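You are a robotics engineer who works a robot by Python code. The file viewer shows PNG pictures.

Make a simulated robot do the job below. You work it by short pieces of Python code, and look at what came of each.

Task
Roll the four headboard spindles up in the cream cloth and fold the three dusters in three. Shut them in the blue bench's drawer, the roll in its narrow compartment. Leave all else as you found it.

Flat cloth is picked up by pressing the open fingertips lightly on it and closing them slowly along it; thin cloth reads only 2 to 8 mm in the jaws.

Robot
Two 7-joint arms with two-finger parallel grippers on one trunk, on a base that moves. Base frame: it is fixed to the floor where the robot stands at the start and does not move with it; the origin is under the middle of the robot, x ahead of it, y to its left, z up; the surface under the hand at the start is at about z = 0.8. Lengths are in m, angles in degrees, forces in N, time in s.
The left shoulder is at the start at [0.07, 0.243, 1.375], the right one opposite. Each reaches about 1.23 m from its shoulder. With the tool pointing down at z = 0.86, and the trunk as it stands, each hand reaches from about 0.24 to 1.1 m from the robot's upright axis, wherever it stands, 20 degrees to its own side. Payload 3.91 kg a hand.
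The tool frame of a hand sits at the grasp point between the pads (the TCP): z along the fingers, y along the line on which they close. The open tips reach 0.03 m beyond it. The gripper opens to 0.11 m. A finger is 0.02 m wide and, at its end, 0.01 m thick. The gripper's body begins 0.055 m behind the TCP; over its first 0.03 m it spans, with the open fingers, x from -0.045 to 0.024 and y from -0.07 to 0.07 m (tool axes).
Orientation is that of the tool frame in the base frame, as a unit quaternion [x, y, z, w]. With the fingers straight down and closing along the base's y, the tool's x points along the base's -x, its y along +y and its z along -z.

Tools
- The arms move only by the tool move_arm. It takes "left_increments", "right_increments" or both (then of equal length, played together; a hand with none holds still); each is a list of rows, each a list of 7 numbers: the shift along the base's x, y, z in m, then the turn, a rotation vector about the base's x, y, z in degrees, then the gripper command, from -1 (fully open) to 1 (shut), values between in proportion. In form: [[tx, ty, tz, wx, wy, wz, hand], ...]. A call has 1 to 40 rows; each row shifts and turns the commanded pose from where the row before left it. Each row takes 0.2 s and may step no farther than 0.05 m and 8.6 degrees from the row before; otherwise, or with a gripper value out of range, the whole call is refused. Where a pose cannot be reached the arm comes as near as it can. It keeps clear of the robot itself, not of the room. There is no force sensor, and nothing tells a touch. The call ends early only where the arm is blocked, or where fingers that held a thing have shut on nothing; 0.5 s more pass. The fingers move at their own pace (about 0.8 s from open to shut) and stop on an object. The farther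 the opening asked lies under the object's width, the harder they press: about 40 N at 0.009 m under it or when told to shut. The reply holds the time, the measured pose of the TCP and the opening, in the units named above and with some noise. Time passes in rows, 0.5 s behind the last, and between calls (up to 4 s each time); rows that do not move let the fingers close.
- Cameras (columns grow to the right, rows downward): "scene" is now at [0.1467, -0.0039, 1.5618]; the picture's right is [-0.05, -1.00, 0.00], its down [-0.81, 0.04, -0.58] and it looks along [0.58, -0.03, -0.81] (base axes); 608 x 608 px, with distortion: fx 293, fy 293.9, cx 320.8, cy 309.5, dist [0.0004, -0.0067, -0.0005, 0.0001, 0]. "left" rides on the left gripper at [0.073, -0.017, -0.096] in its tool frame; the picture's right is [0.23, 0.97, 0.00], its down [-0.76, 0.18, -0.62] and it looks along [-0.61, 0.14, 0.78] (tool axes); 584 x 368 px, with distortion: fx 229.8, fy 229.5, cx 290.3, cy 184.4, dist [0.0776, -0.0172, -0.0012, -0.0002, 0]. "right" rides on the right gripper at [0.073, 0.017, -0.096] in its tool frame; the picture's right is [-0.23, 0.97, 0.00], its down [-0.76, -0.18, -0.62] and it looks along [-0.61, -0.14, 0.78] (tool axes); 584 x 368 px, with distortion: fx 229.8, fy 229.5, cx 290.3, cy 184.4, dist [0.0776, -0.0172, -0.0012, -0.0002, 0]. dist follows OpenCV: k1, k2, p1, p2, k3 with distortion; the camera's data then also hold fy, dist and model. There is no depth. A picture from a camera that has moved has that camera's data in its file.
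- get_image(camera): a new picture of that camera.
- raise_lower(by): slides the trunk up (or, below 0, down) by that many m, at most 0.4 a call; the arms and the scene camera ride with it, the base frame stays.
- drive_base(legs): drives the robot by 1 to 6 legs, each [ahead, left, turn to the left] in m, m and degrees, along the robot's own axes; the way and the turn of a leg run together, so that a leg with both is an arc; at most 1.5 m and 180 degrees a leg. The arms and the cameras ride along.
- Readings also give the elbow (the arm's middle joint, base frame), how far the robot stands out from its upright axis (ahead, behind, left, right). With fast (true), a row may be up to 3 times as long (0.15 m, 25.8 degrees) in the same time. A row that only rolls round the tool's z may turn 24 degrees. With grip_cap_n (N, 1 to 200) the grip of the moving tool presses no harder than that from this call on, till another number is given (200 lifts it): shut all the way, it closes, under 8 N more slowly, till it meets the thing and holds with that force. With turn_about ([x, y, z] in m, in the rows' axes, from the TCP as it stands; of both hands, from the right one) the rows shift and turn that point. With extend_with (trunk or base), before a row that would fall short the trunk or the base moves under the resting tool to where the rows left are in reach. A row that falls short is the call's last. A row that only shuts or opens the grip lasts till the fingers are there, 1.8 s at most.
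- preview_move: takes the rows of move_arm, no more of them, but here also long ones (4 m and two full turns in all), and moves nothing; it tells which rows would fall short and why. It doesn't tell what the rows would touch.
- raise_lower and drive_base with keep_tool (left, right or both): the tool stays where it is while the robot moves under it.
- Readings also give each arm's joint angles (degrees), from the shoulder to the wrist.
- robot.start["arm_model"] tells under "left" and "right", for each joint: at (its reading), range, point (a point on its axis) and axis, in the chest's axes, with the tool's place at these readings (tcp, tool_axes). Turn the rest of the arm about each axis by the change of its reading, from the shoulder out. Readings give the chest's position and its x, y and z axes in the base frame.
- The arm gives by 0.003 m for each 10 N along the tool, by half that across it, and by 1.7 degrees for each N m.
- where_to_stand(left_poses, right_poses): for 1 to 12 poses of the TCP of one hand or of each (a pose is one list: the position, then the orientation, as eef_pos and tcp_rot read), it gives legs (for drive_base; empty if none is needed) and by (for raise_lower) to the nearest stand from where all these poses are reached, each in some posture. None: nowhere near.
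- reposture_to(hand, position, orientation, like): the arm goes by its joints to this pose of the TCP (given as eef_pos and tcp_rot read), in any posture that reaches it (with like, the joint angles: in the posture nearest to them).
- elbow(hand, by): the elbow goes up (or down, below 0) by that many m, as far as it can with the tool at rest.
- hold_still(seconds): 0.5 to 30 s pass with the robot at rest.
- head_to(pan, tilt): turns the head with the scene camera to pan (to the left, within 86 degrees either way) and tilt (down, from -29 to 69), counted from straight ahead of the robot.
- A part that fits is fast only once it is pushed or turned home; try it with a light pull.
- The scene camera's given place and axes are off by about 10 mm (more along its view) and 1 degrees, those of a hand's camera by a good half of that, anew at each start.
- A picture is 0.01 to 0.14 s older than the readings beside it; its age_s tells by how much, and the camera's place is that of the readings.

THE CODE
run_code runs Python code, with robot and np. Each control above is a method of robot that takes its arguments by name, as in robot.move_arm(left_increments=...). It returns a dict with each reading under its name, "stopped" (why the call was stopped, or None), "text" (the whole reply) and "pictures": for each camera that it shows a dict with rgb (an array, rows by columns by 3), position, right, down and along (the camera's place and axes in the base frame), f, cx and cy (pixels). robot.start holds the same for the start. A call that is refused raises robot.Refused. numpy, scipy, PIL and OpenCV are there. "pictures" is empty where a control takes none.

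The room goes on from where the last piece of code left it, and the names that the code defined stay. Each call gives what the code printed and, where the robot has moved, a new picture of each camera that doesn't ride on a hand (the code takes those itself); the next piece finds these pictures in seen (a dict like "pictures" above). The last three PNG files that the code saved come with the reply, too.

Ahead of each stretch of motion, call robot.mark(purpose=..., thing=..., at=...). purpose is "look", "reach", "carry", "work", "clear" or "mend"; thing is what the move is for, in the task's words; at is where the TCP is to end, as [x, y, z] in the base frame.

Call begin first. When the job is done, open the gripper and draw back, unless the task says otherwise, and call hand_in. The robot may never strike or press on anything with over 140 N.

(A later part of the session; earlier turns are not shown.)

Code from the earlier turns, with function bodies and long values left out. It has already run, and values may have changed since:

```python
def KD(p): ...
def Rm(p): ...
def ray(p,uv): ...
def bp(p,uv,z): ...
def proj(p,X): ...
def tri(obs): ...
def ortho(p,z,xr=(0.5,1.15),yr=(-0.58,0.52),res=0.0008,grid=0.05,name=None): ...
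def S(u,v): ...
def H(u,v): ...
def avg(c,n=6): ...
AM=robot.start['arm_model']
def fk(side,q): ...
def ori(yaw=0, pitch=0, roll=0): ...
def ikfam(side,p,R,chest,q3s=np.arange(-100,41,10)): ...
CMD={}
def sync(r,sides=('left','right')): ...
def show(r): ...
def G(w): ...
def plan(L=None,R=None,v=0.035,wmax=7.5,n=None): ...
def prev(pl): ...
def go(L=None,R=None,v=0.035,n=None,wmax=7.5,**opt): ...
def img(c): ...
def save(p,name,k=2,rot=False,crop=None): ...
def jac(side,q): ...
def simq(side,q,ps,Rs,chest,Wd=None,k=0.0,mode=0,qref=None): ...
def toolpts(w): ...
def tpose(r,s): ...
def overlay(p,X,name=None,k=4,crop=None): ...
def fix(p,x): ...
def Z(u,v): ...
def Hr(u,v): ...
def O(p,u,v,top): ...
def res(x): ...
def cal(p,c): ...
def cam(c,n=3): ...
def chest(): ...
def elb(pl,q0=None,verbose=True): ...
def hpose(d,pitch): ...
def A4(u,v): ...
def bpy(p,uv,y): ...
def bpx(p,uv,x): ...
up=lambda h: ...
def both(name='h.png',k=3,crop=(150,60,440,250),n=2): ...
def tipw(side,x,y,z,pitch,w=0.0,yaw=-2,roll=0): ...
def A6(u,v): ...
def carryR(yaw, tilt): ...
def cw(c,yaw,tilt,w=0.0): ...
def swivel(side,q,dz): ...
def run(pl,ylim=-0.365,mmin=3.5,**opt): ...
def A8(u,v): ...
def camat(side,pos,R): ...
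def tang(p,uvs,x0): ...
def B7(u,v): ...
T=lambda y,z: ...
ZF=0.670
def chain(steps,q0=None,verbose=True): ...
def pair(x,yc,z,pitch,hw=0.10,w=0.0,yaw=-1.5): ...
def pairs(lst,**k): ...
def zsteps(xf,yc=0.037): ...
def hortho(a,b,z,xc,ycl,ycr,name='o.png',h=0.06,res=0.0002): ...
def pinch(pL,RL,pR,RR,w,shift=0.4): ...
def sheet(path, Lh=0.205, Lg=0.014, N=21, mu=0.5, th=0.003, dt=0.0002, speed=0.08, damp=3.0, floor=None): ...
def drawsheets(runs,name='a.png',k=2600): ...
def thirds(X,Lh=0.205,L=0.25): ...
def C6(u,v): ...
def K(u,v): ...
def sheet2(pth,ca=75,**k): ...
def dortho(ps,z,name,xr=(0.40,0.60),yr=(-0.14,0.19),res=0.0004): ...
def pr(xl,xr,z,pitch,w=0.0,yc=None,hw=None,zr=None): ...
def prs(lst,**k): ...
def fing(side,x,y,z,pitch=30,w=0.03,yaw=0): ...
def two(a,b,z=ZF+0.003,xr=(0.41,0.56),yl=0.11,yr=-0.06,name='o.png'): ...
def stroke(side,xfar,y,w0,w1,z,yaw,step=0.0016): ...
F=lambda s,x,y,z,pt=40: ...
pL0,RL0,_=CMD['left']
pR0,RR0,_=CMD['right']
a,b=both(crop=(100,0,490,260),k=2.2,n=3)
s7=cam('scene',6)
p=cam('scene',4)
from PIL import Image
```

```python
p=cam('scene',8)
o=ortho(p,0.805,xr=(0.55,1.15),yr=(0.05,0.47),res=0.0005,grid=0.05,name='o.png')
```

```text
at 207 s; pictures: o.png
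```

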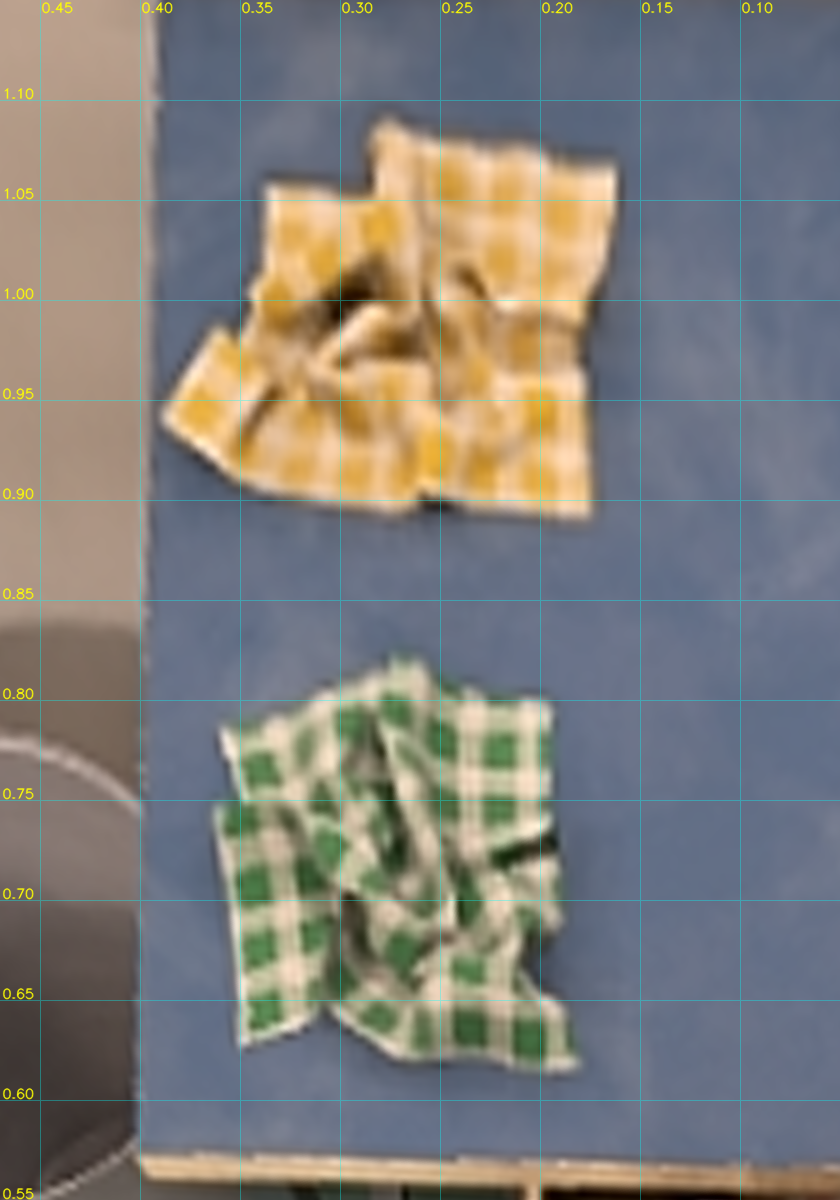

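```python
RL=ori(-90+3,-0.3); RR=ori(90-2,-0.4)
L=[((0.515,0.125,0.865),ori(-91,20),0.034),((0.60,0.25,0.90),ori(-89,8),0.038),((0.657,0.333,0.875),RL,0.038)]
R=[((0.515,-0.025,0.865),ori(88,20),0.034),((0.595,0.105,0.90),ori(88,8),0.038),((0.645,0.203,0.875),RR,0.038)]
pl=plan(L,R,v=0.04); elb(pl); print(prev(pl))
```

```text
left elbow y min/max 0.585 0.696 zmin 0.999 end q [ 31.  39. -56. 102.  48. -90. -37.] margin [ 89.  49.  73.  28. 116.  23. 135.]
right elbow y min/max -0.296 -0.063 zmin 0.926 end q [  15.   -2.  -32.   94.    7. -108.  -54.] margin [ 53.  21. 115.  22. 157.   6. 115.]
10 rows: every row is in reach
None
at 207 s; pictures: scene
```

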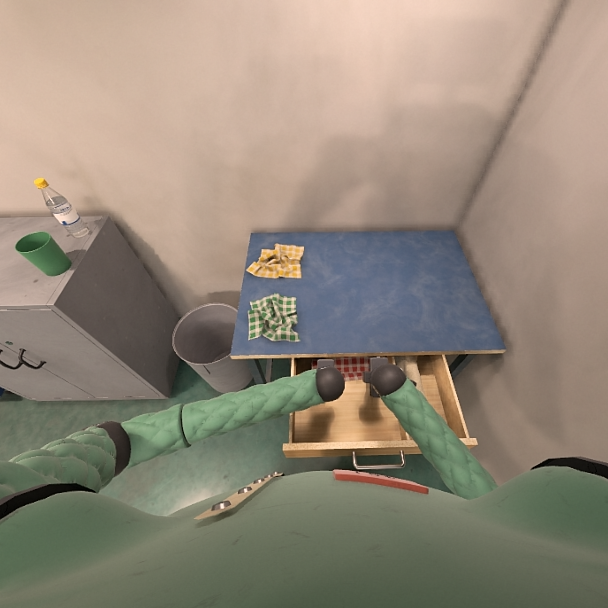

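```python
p=cam('scene',2)
for uv in [(171,398),(180,320),(30,400)]:
    print(uv, bp(p,uv,0.0).round(3))
o=elb(pl)
print(o['left'][1].round(3)); print(o['right'][1].round(3)); print(chest())
print(np.array(AM['right']['range']))
```

```text
(171, 398) [[0.733 0.949 0.   ]]
(180, 320) [[1.265 1.02  0.   ]]
(30, 400) [[0.752 1.745 0.   ]]
left elbow y min/max 0.585 0.696 zmin 0.999 end q [ 31.  39. -56. 102.  48. -90. -37.] margin [ 89.  49.  73.  28. 116.  23. 135.]
right elbow y min/max -0.296 -0.063 zmin 0.926 end q [  15.   -2.  -32.   94.    7. -108.  -54.] margin [ 53.  21. 115.  22. 157.   6. 115.]
[[0.272 0.585 0.999]
 [0.282 0.591 1.006]
 [0.289 0.598 1.013]
 [0.295 0.611 1.023]
 [0.301 0.633 1.038]
 [0.305 0.656 1.055]
 [0.308 0.674 1.07 ]
 [0.31  0.685 1.08 ]
 [0.312 0.692 1.087]
 [0.315 0.696 1.093]]
[[-0.011 -0.296  0.955]
 [ 0.008 -0.29   0.951]
 [ 0.03  -0.278  0.944]
 [ 0.059 -0.257  0.937]
 [ 0.097 -0.224  0.929]
 [ 0.137 -0.187  0.926]
 [ 0.17  -0.152  0.927]
 [ 0.196 -0.122  0.931]
 [ 0.219 -0.092  0.937]
 [ 0.24  -0.063  0.945]]
[0.0063 0.1402 1.4549]
[[ -66.  170.]
 [ -23.  147.]
 [-147.  147.]
 [   2.  144.]
 [-164.  164.]
 [-115.  115.]
 [-172.  172.]]
at 207 s; pictures: none, as the robot has not moved
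```

```python
robot.mark(purpose='reach',thing='green duster',at=[0.657,0.333,0.83])
r=run(pl)
a,b=both('h.png',k=2.4,crop=(110,20,470,300),n=3)
hortho(a,b,0.804,0.66,0.32,0.215,h=0.07,res=0.0002)
```

```text
left elbow y min/max 0.585 0.696 zmin 0.999 end q [ 31.  39. -56. 102.  48. -90. -37.] margin [ 89.  49.  73.  28. 116.  23. 135.]
right elbow y min/max -0.296 -0.063 zmin 0.926 end q [  15.   -2.  -32.   94.    7. -108.  -54.] margin [ 53.  21. 115.  22. 157.   6. 115.]
t 210.6 stopped None base [0.0028, 0.1404, 0.2] chest [0.0108, 0.1449, 1.455]
  left [0.6576 0.3328 0.875 ] err mm [ 0.6 -0.2  0. ] deg [-0.2  0.2 -0.1] w 0.037 elbow [0.317, 0.702, 1.093] q [31.6, 39.2, -56.4, 104.0, 47.4, -90.3, -36.0]
  right [0.6451 0.2034 0.8757] err mm [0.1 0.4 0.7] deg [-0.2 -0.2  0.1] w 0.037 elbow [0.235, -0.065, 0.94] q [14.3, -1.7, -32.1, 96.4, 6.4, -109.2, -54.1]
at 211 s; pictures: scene, h.png, o.png
```

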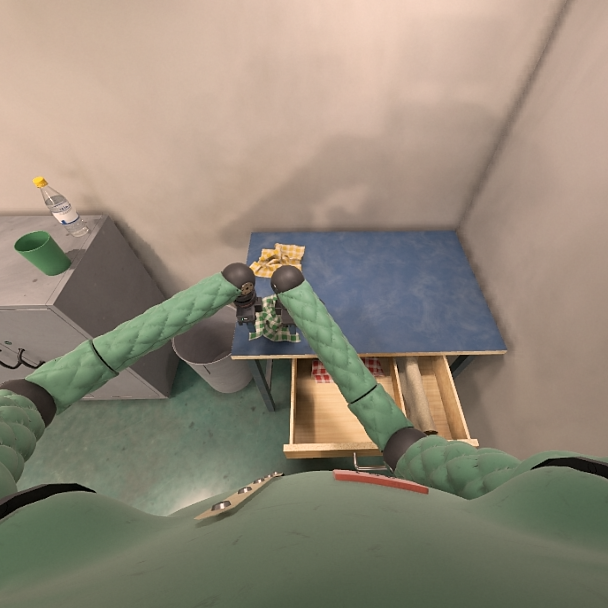

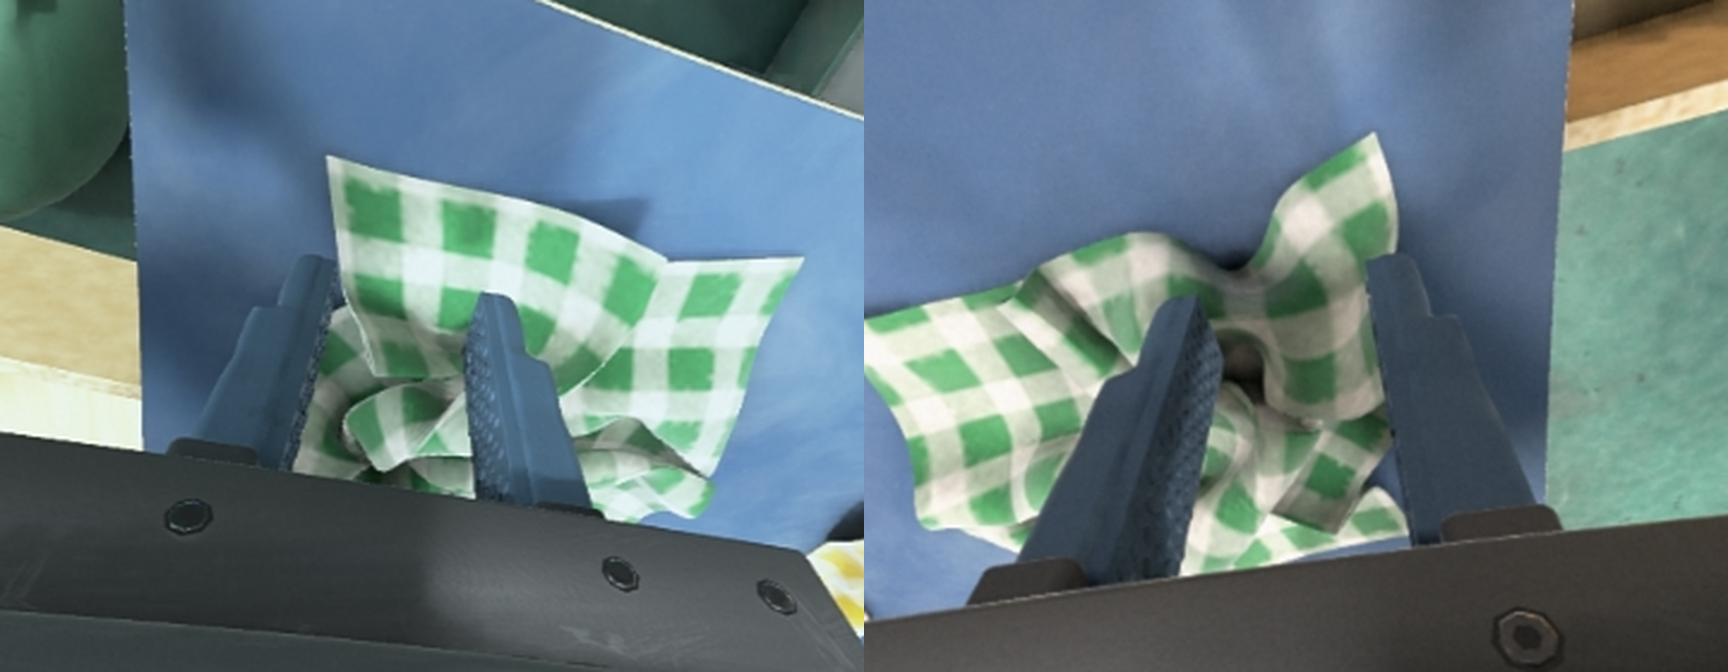

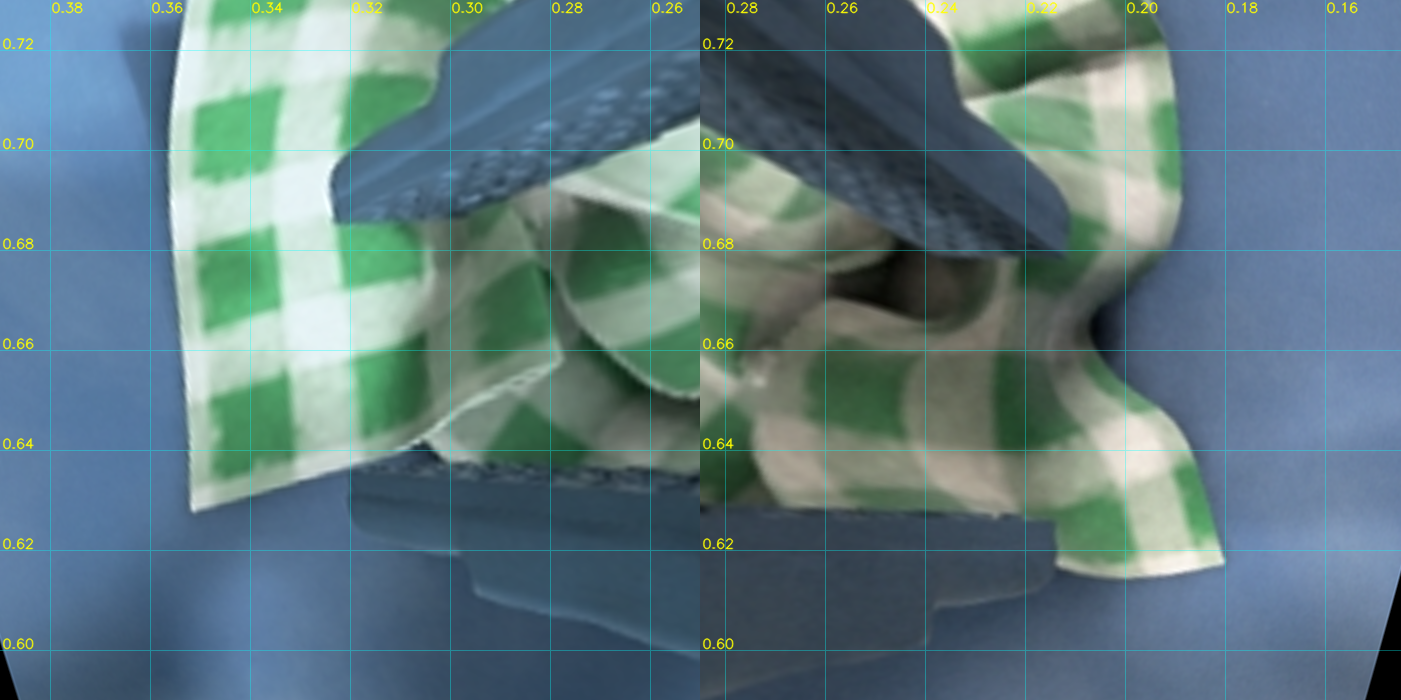

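```python
RL=ori(-90+9,-0.3); RR=ori(90+7,-0.4)
pL=np.array([0.659,0.334,0.8295]); pR=np.array([0.641,0.206,0.8295])
robot.mark(purpose='reach',thing='green duster',at=pL.tolist())
r=go(L=[(pL+up(0.016),RL,0.038)],R=[(pR+up(0.016),RR,0.038)],v=0.015)
a,b=both('h.png',k=2.8,crop=(130,30,450,270),n=3)
hortho(a,b,0.804,0.66,0.33,0.205,h=0.06,res=0.0002)
```

```text
left elbow y min/max 0.691 0.696 zmin 1.080 end q [ 30.  37. -56. 100.  46. -88. -32.] margin [ 96.  60.  91.  43. 117.  26. 138.]
right elbow y min/max -0.077 -0.069 zmin 0.943 end q [  15.    0.  -34.   92.    9. -105.  -61.] margin [ 81.  22. 113.  50. 155.   8. 111.]
t 211.6 stopped None base [0.0027, 0.1404, 0.2] chest [0.0108, 0.1451, 1.455]
  left [0.6594 0.334  0.8453] err mm [ 0.4  0.  -0.2] deg [ 0.   0.3 -0.1] w 0.037 elbow [0.31, 0.693, 1.081] q [30.0, 38.0, -56.0, 101.2, 45.5, -88.7, -31.7]
  right [0.6409 0.2066 0.8458] err mm [-0.1  0.6  0.3] deg [ 0.1 -0.2 -0.2] w 0.037 elbow [0.236, -0.082, 0.94] q [14.5, 0.2, -34.7, 94.1, 8.8, -105.7, -60.5]
at 212 s; pictures: scene, h.png, o.png
```

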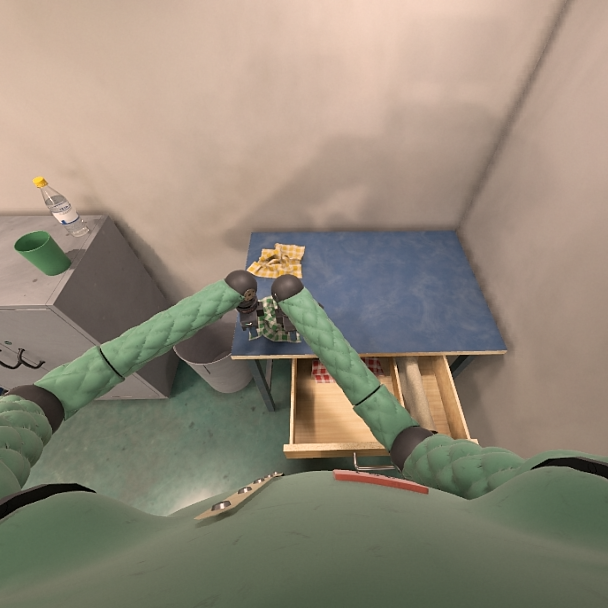

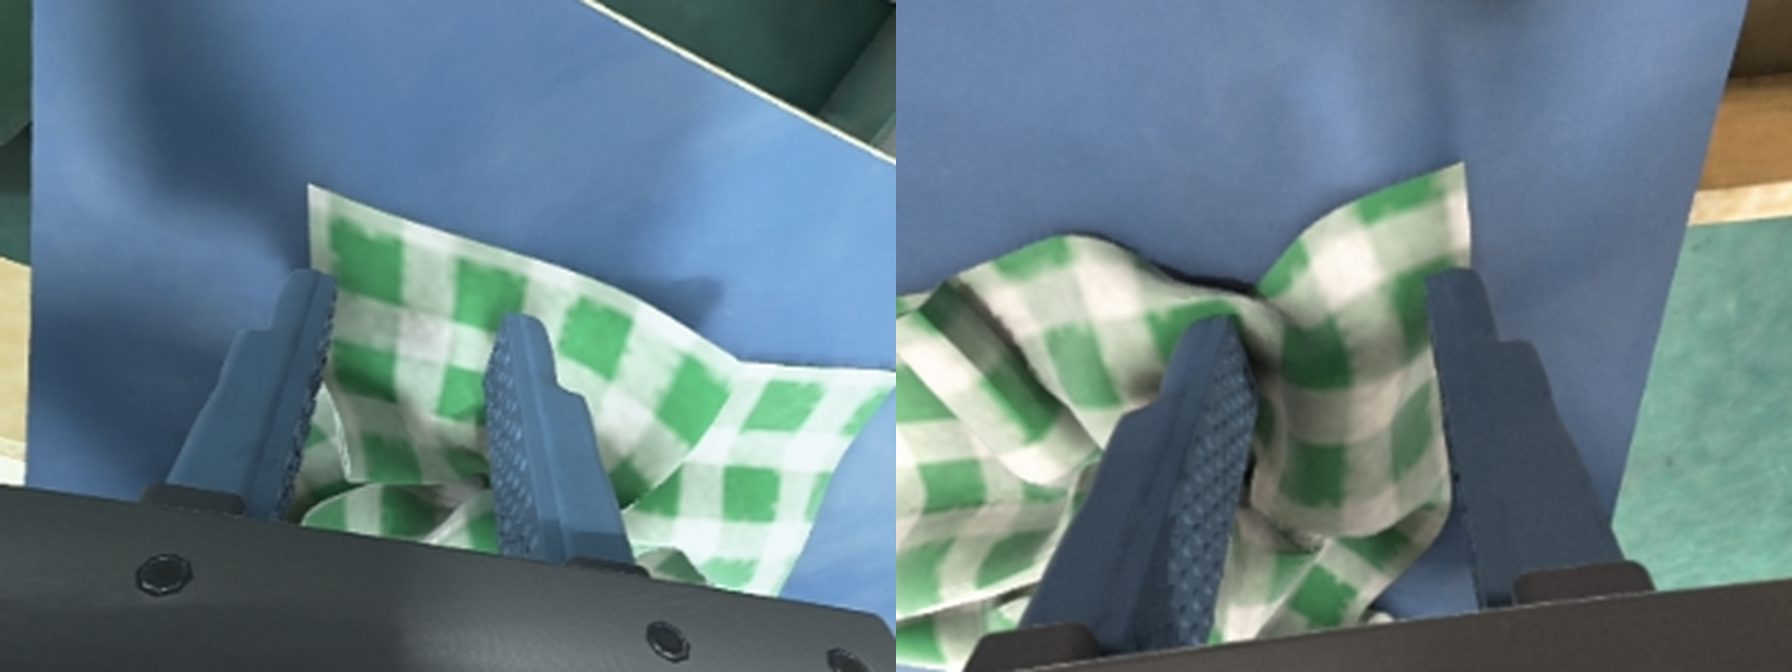

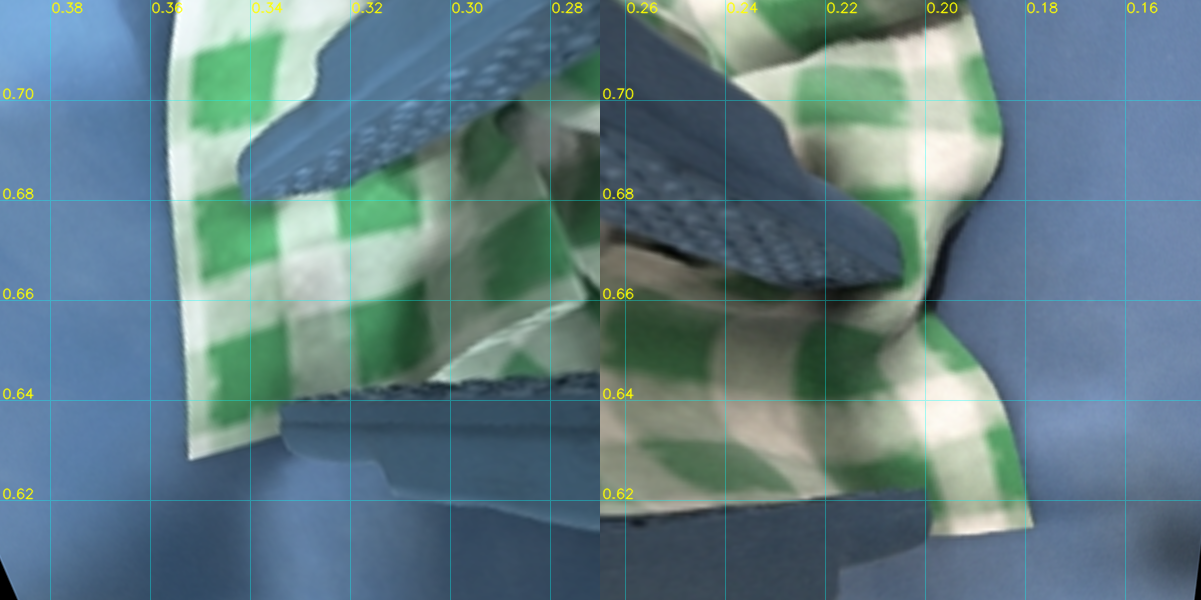

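```python
pR=np.array([0.6365,0.2055,0.8295])
robot.mark(purpose='reach',thing='green duster',at=pR.tolist())
r=go(R=[(CMD['right'][0]+up(0.012),RR,0.038),(pR+up(0.024),RR,0.030)],n=[1,2])
a,b=both('h.png',k=2.8,crop=(130,30,450,270),n=3)
hortho(a,b,0.804,0.66,0.33,0.205,h=0.06,res=0.0002)
```

```text
right elbow y min/max -0.079 -0.077 zmin 0.942 end q [  15.    0.  -35.   94.    9. -106.  -61.] margin [ 81.  23. 112.  50. 155.   9. 111.]
t 212.5 stopped None base [0.0027, 0.1404, 0.2] chest [0.0108, 0.145, 1.455]
  left [0.6595 0.3337 0.8454] err mm [ 0.5 -0.3 -0.1] deg [ 0.   0.3 -0.2] w 0.037 elbow [0.31, 0.693, 1.081] q [30.0, 38.0, -56.0, 101.2, 45.5, -88.8, -31.7]
  right [0.6369 0.206  0.8536] err mm [0.4 0.5 0.1] deg [-0.1 -0.   0.1] w 0.03 elbow [0.235, -0.083, 0.94] q [14.5, 0.4, -34.8, 95.3, 9.0, -106.8, -60.5]
at 213 s; pictures: scene, h.png, o.png
```

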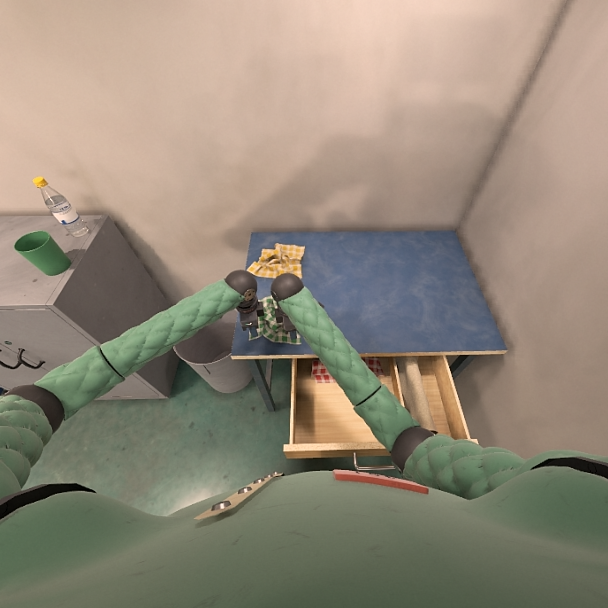

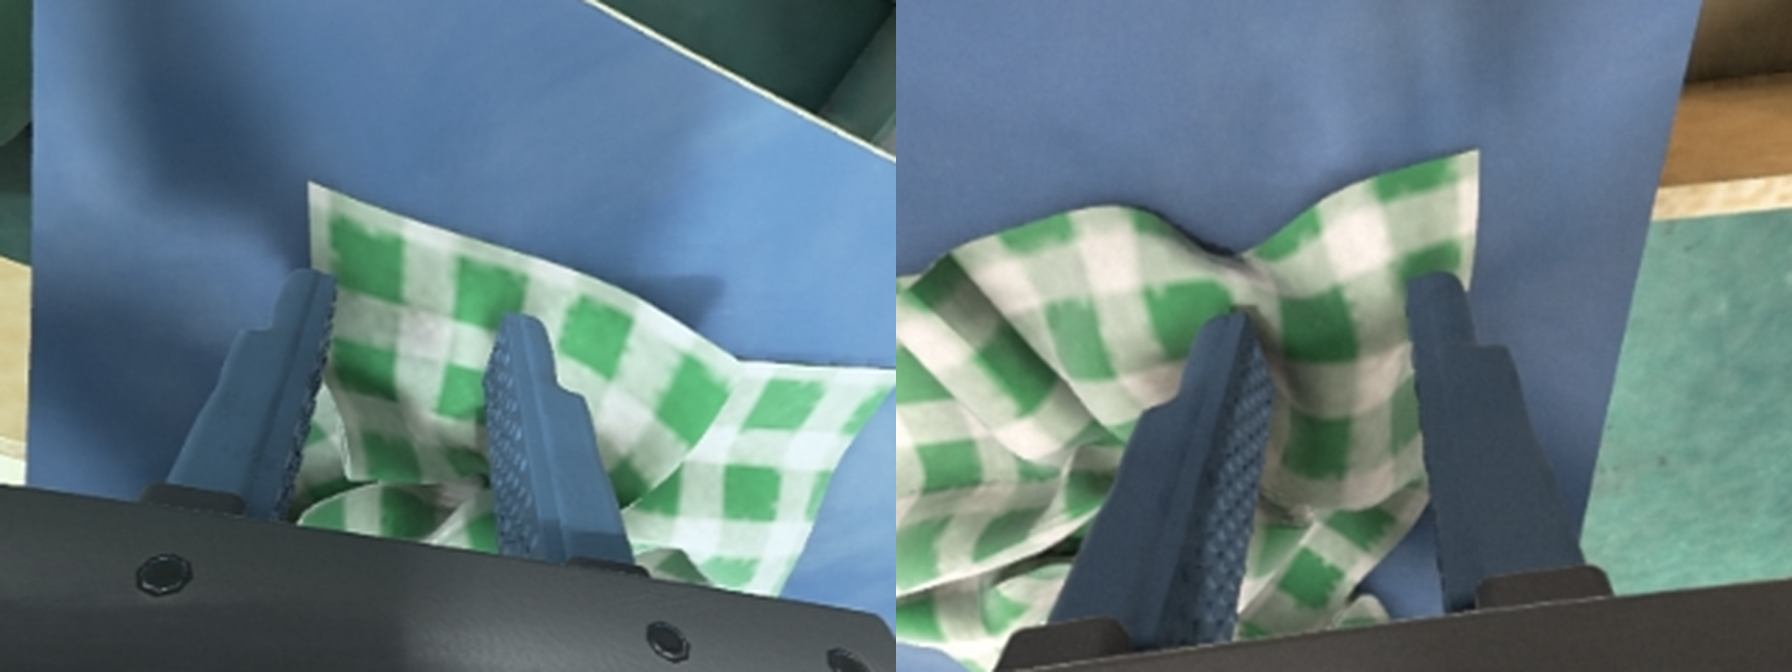

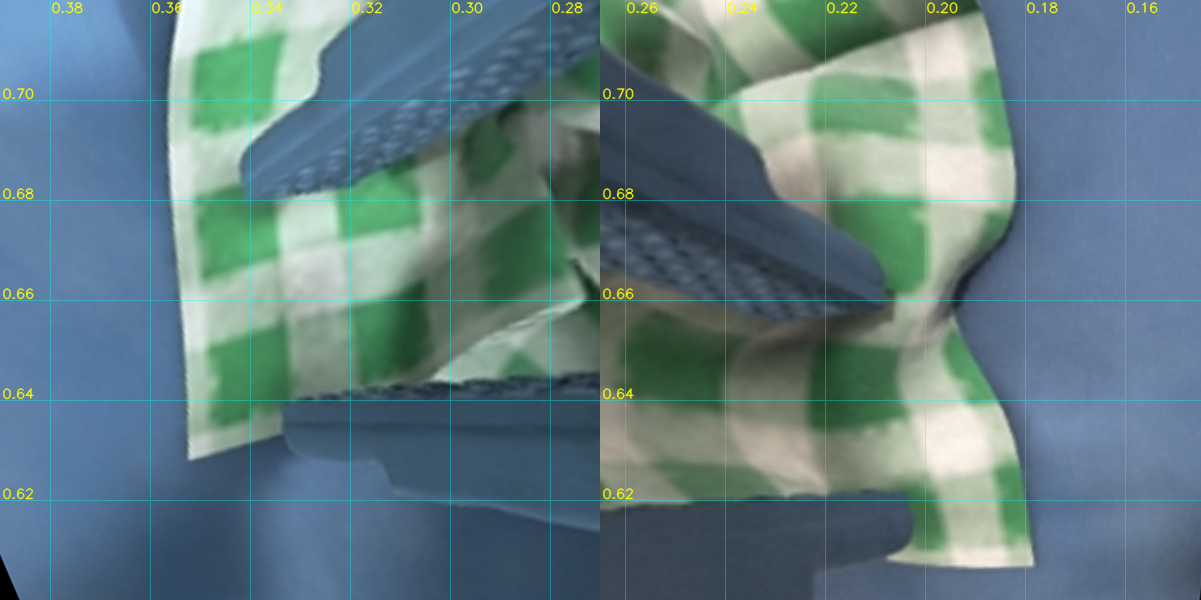

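```python
def pinch2(pL,RL,wL,pR,RR,wR,shift=0.4,hov=0.012):
    dL=RL.apply([0,1,0]); dR=-RR.apply([0,1,0]); dL[2]=0; dR[2]=0
    return go(L=[(pL+up(hov),RL,wL),(pL,RL,wL),(None,None,wL),(pL+dL*wL*shift,RL,0.004),(None,None,0.0)],
       R=[(pR+up(hov+0.008),RR,wR),(pR,RR,wR),(None,None,wR),(pR+dR*wR*shift,RR,0.004),(None,None,0.0)],n=[2,2,1,6,1],grip_cap_n=30)
RR=ori(90+4,-0.4); pR=np.array([0.630,0.204,0.8295]); pL=np.array([0.660,0.334,0.8295])
print(RL.apply([0,1,0]),-RR.apply([0,1,0]))
robot.mark(purpose='reach',thing='green duster',at=pL.tolist())
r=pinch2(pL,RL,0.038,pR,RR,0.034)
a,b=both('h.png',k=2.8,crop=(130,30,450,270),n=3)
```

```text
[ 0.9876748   0.15643447 -0.0051715 ] [ 0.99753974  0.06975647 -0.00696425]
left elbow y min/max 0.682 0.691 zmin 1.076 end q [ 30.  36. -56.  96.  45. -87. -34.] margin [ 95.  59.  90.  45. 118.  27. 138.]
right elbow y min/max -0.078 -0.074 zmin 0.938 end q [  14.   -0.  -34.   91.    8. -103.  -59.] margin [ 79.  23. 113.  50. 155.   9. 112.]
t 215.6 stopped None base [0.0028, 0.1404, 0.2] chest [0.0095, 0.1446, 1.4551]
  left [0.6759 0.3356 0.8321] err mm [ 0.9 -0.8  2.6] deg [-0.2 -0.2 -0.1] w 0.0022 elbow [0.316, 0.684, 1.078] q [30.6, 36.9, -56.1, 98.0, 45.2, -87.1, -33.3]
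  right [0.6444 0.2054 0.8326] err mm [0.8 0.5 3.1] deg [-0.  -0.1  0.2] w 0.0024 elbow [0.235, -0.08, 0.94] q [14.5, 0.0, -34.3, 92.4, 8.4, -104.2, -58.5]
at 216 s; pictures: scene, h.png
```

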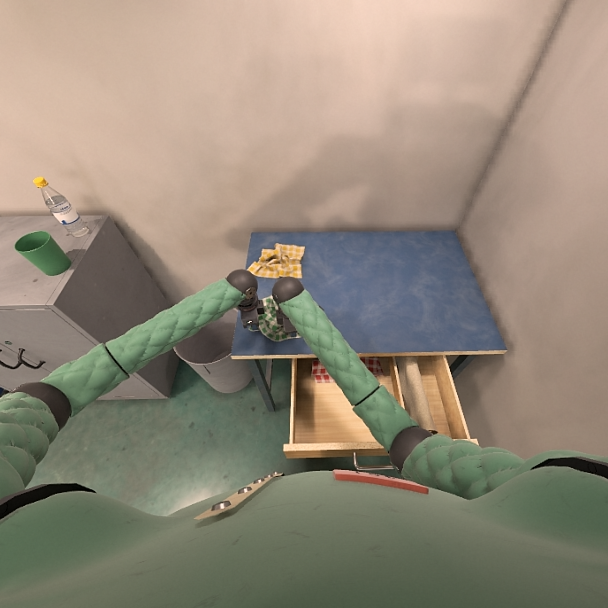

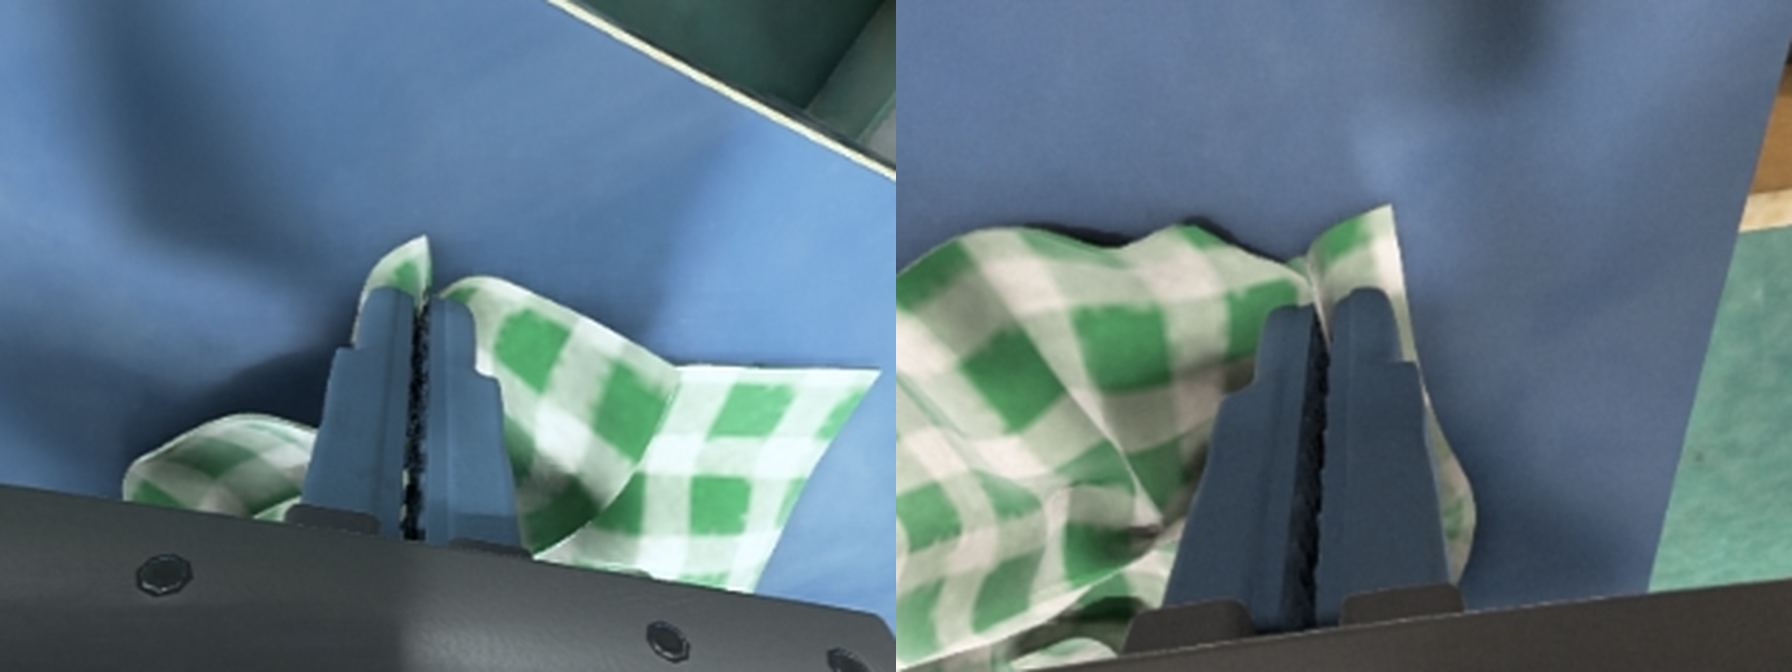

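```python
s1=pr(0.672,0.646,0.835,2,yc=0.267,hw=0.069)
s2=pr(0.655,0.648,0.92,12,yc=0.235,hw=0.080)
s3=pr(0.635,0.633,0.985,24,yc=0.17,hw=0.086)
s4=pr(0.58,0.575,1.0,28,yc=0.06,hw=0.098)
s5=pr(0.51,0.505,0.99,28,yc=0.035,hw=0.098)
s6=pr(0.515,0.51,0.888,22,yc=0.035,hw=0.098)
chain([('lift',[s1[0],s2[0],s3[0]],[s1[1],s2[1],s3[1]]),('carry',[s4[0],s5[0],s6[0]],[s4[1],s5[1],s6[1]])])
print(s1)
```

```text
lift       | l ey 0.69..0.72 tr 0.63 mg 21(j4) q3 -59 | r ey -0.18..-0.06 tr 0.30 mg 8(j6) q3 -31
carry      | l ey 0.61..0.67 tr 0.56 mg 10(j6) q3 -71 | r ey -0.32..-0.22 tr 0.40 mg 5(j4) q3 -20
((array([0.67095302, 0.336     , 0.86498172]), Rotation.from_matrix(array([[ 0.18503558,  0.98211194,  0.0348995 ],
                            [ 0.98271058, -0.18514837,  0.        ],
                            [ 0.00646158,  0.0342961 , -0.99939083]])), 0.0), (array([0.64495302, 0.198     , 0.86498172]), Rotation.from_matrix(array([[-0.18503558, -0.98211194,  0.0348995 ],
                            [-0.98271058,  0.18514837,  0.        ],
                            [-0.00646158, -0.0342961 , -0.99939083]])), 0.0))
at 216 s; pictures: none, as the robot has not moved
```

```python
s1=(tipw('left',0.670,0.335,0.835,2,0.0,6),tipw('right',0.647,0.198,0.835,2,0.0,3))
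s2=(tipw('left',0.655,0.315,0.92,12,0.0,1),tipw('right',0.648,0.155,0.92,12,0.0,0))
s3=pr(0.635,0.633,0.975,23,yc=0.185,hw=0.087)
robot.mark(purpose='carry',thing='green duster',at=[0.62,0.27,1.0])
r=go(L=[s1[0],s2[0],s3[0]],R=[s1[1],s2[1],s3[1]],v=0.025)
a,b=both('h.png',k=1.6,crop=(30,0,560,368),n=3)
p=cam('scene',3); save(p,'s.png',k=4,crop=(220,240,400,400))
```

```text
left elbow y min/max 0.689 0.721 zmin 1.083 end q [ 33.  40. -58. 122.  29. -91. -27.] margin [ 97.  60.  89.  22. 119.  24. 137.]
right elbow y min/max -0.173 -0.078 zmin 0.937 end q [  11.   10.  -32.  119.    2. -104.  -56.] margin [ 77.  23. 113.  25. 156.   8. 114.]
t 218.1 stopped None base [0.0028, 0.1404, 0.2] chest [0.0093, 0.1426, 1.455]
  left [0.6236 0.2716 1.0033] err mm [ 0.3 -0.4  0.7] deg [-0.3  0.   0.1] w 0.0019 elbow [0.319, 0.712, 1.104] q [32.8, 40.6, -58.2, 123.7, 28.6, -91.8, -26.7]
  right [0.6218 0.0984 1.0029] err mm [0.5 0.4 0.3] deg [0.1 0.1 0.2] w 0.0024 elbow [0.199, -0.173, 0.934] q [10.5, 9.7, -31.6, 120.9, 1.5, -104.9, -56.0]
at 219 s; pictures: scene, h.png, s.png
```

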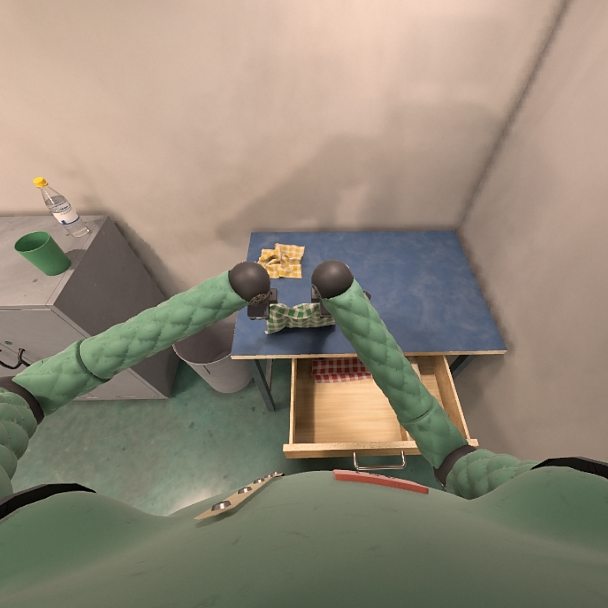

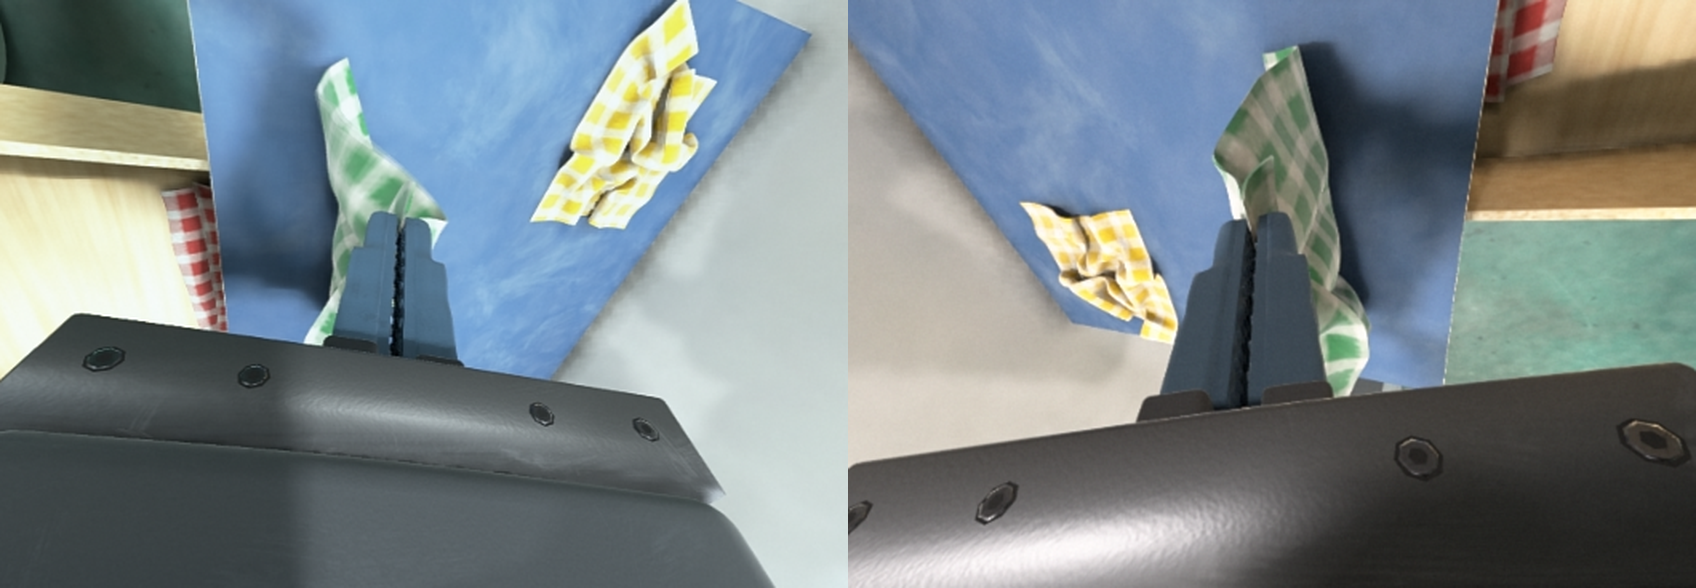

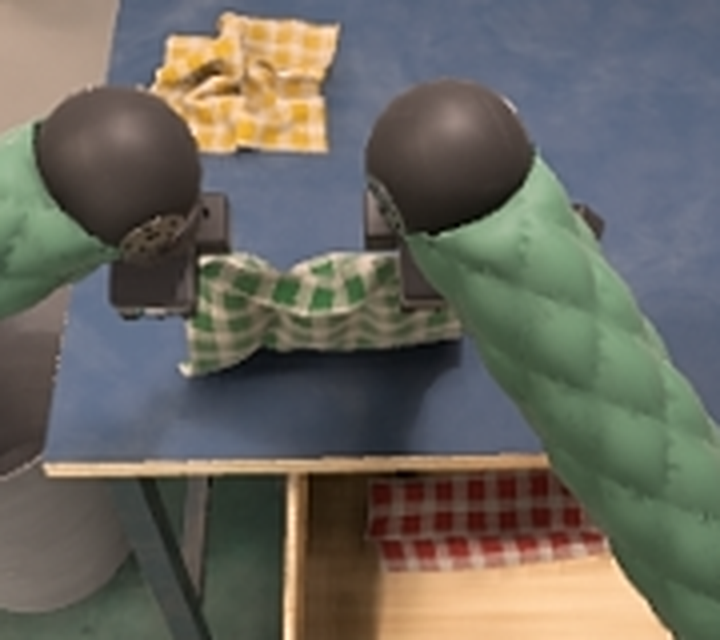

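```python
HWg=0.098
S=[pr(0.585,0.585,0.998,28,yc=0.075,hw=0.095),pr(0.512,0.514,0.985,28,yc=0.035,hw=HWg),pr(0.505,0.508,0.89,22,yc=0.035,hw=HWg)]
robot.mark(purpose='carry',thing='green duster',at=[0.495,0.133,0.918])
r=go(L=[s[0] for s in S],R=[s[1] for s in S],v=0.025)
a,b=both('h.png',k=1.6,crop=(30,0,560,368),n=3)
p=cam('scene',3); save(p,'s.png',k=5,crop=(270,300,440,460))
```

```text
left elbow y min/max 0.605 0.695 zmin 1.020 end q [ 26.  28. -70. 122.  13. -97. -15.] margin [ 92.  51.  77.  14. 137.  11. 146.]
right elbow y min/max -0.320 -0.189 zmin 0.937 end q [-10.  25. -21. 130.   8. -91. -60.] margin [ 56.  34. 117.   6. 155.  11. 112.]
t 223.2 stopped None base [0.0027, 0.1404, 0.2] chest [0.0071, 0.1404, 1.4549]
  left [0.494  0.1315 0.9171] err mm [ 0.2 -1.5 -0.7] deg [-0.1 -0.  -0.2] w 0.0019 elbow [0.293, 0.611, 1.017] q [25.6, 28.4, -70.5, 123.4, 12.4, -97.0, -15.3]
  right [ 0.497  -0.0632  0.9186] err mm [ 0.2 -0.2  0.8] deg [-0.3 -0.3  0.2] w 0.0024 elbow [0.011, -0.318, 0.962] q [-10.9, 25.0, -20.8, 130.8, 7.6, -90.7, -59.7]
at 224 s; pictures: scene, h.png, s.png
```

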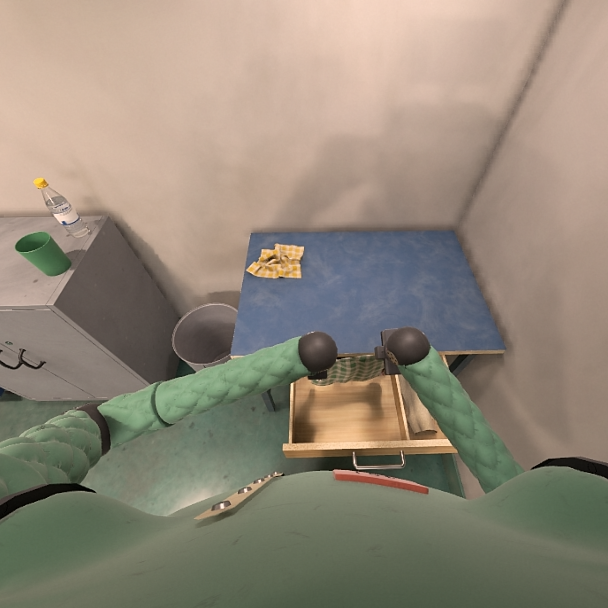

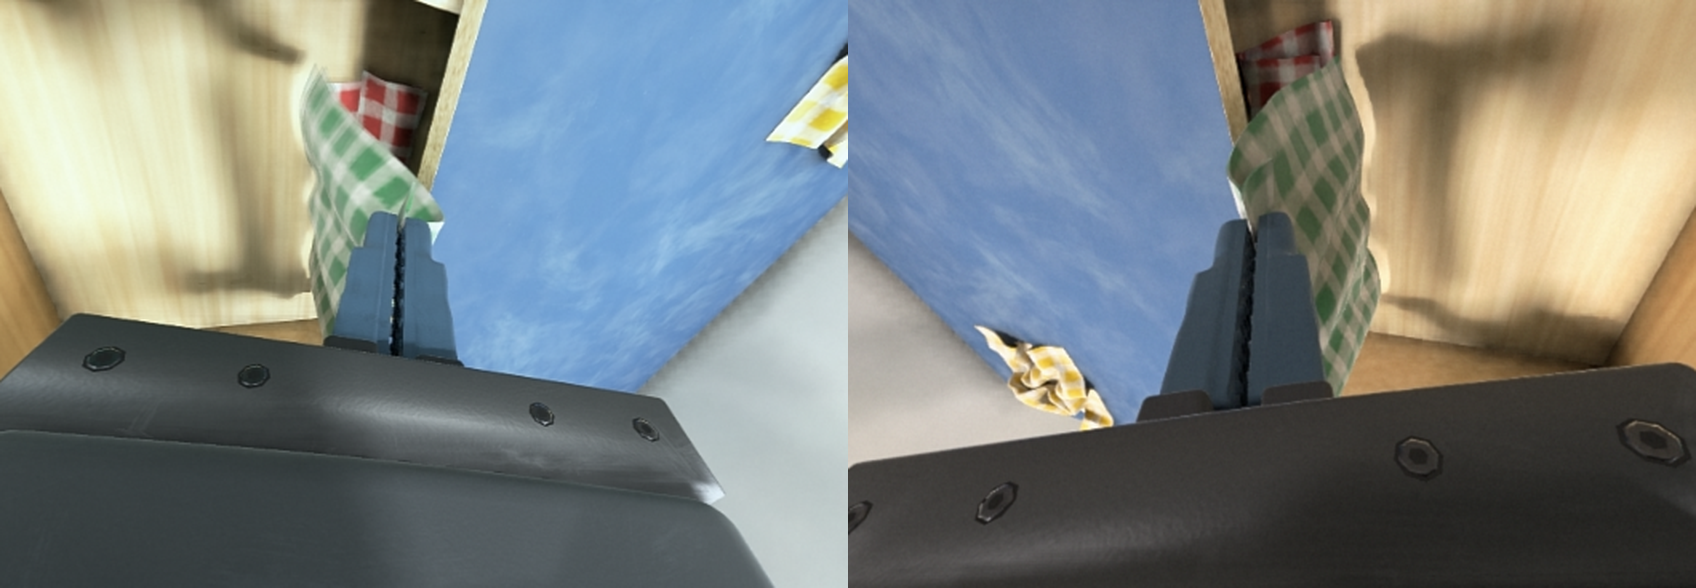

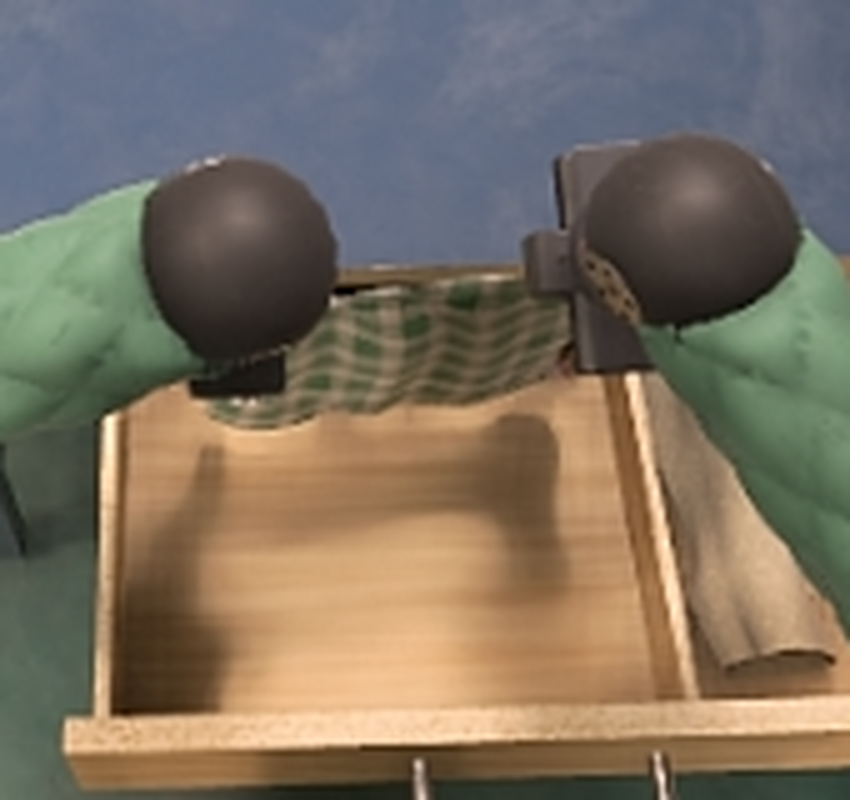

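```python
a,b=cam('left',4),cam('right',4); p=cam('scene',6)
save(a,'a.png',k=6,crop=(190,10,330,220)); save(b,'b.png',k=6,crop=(260,0,400,250)); save(p,'s.png',k=10,crop=(300,345,400,400))
```

```text
at 224 s; pictures: a.png, b.png, s.png
```

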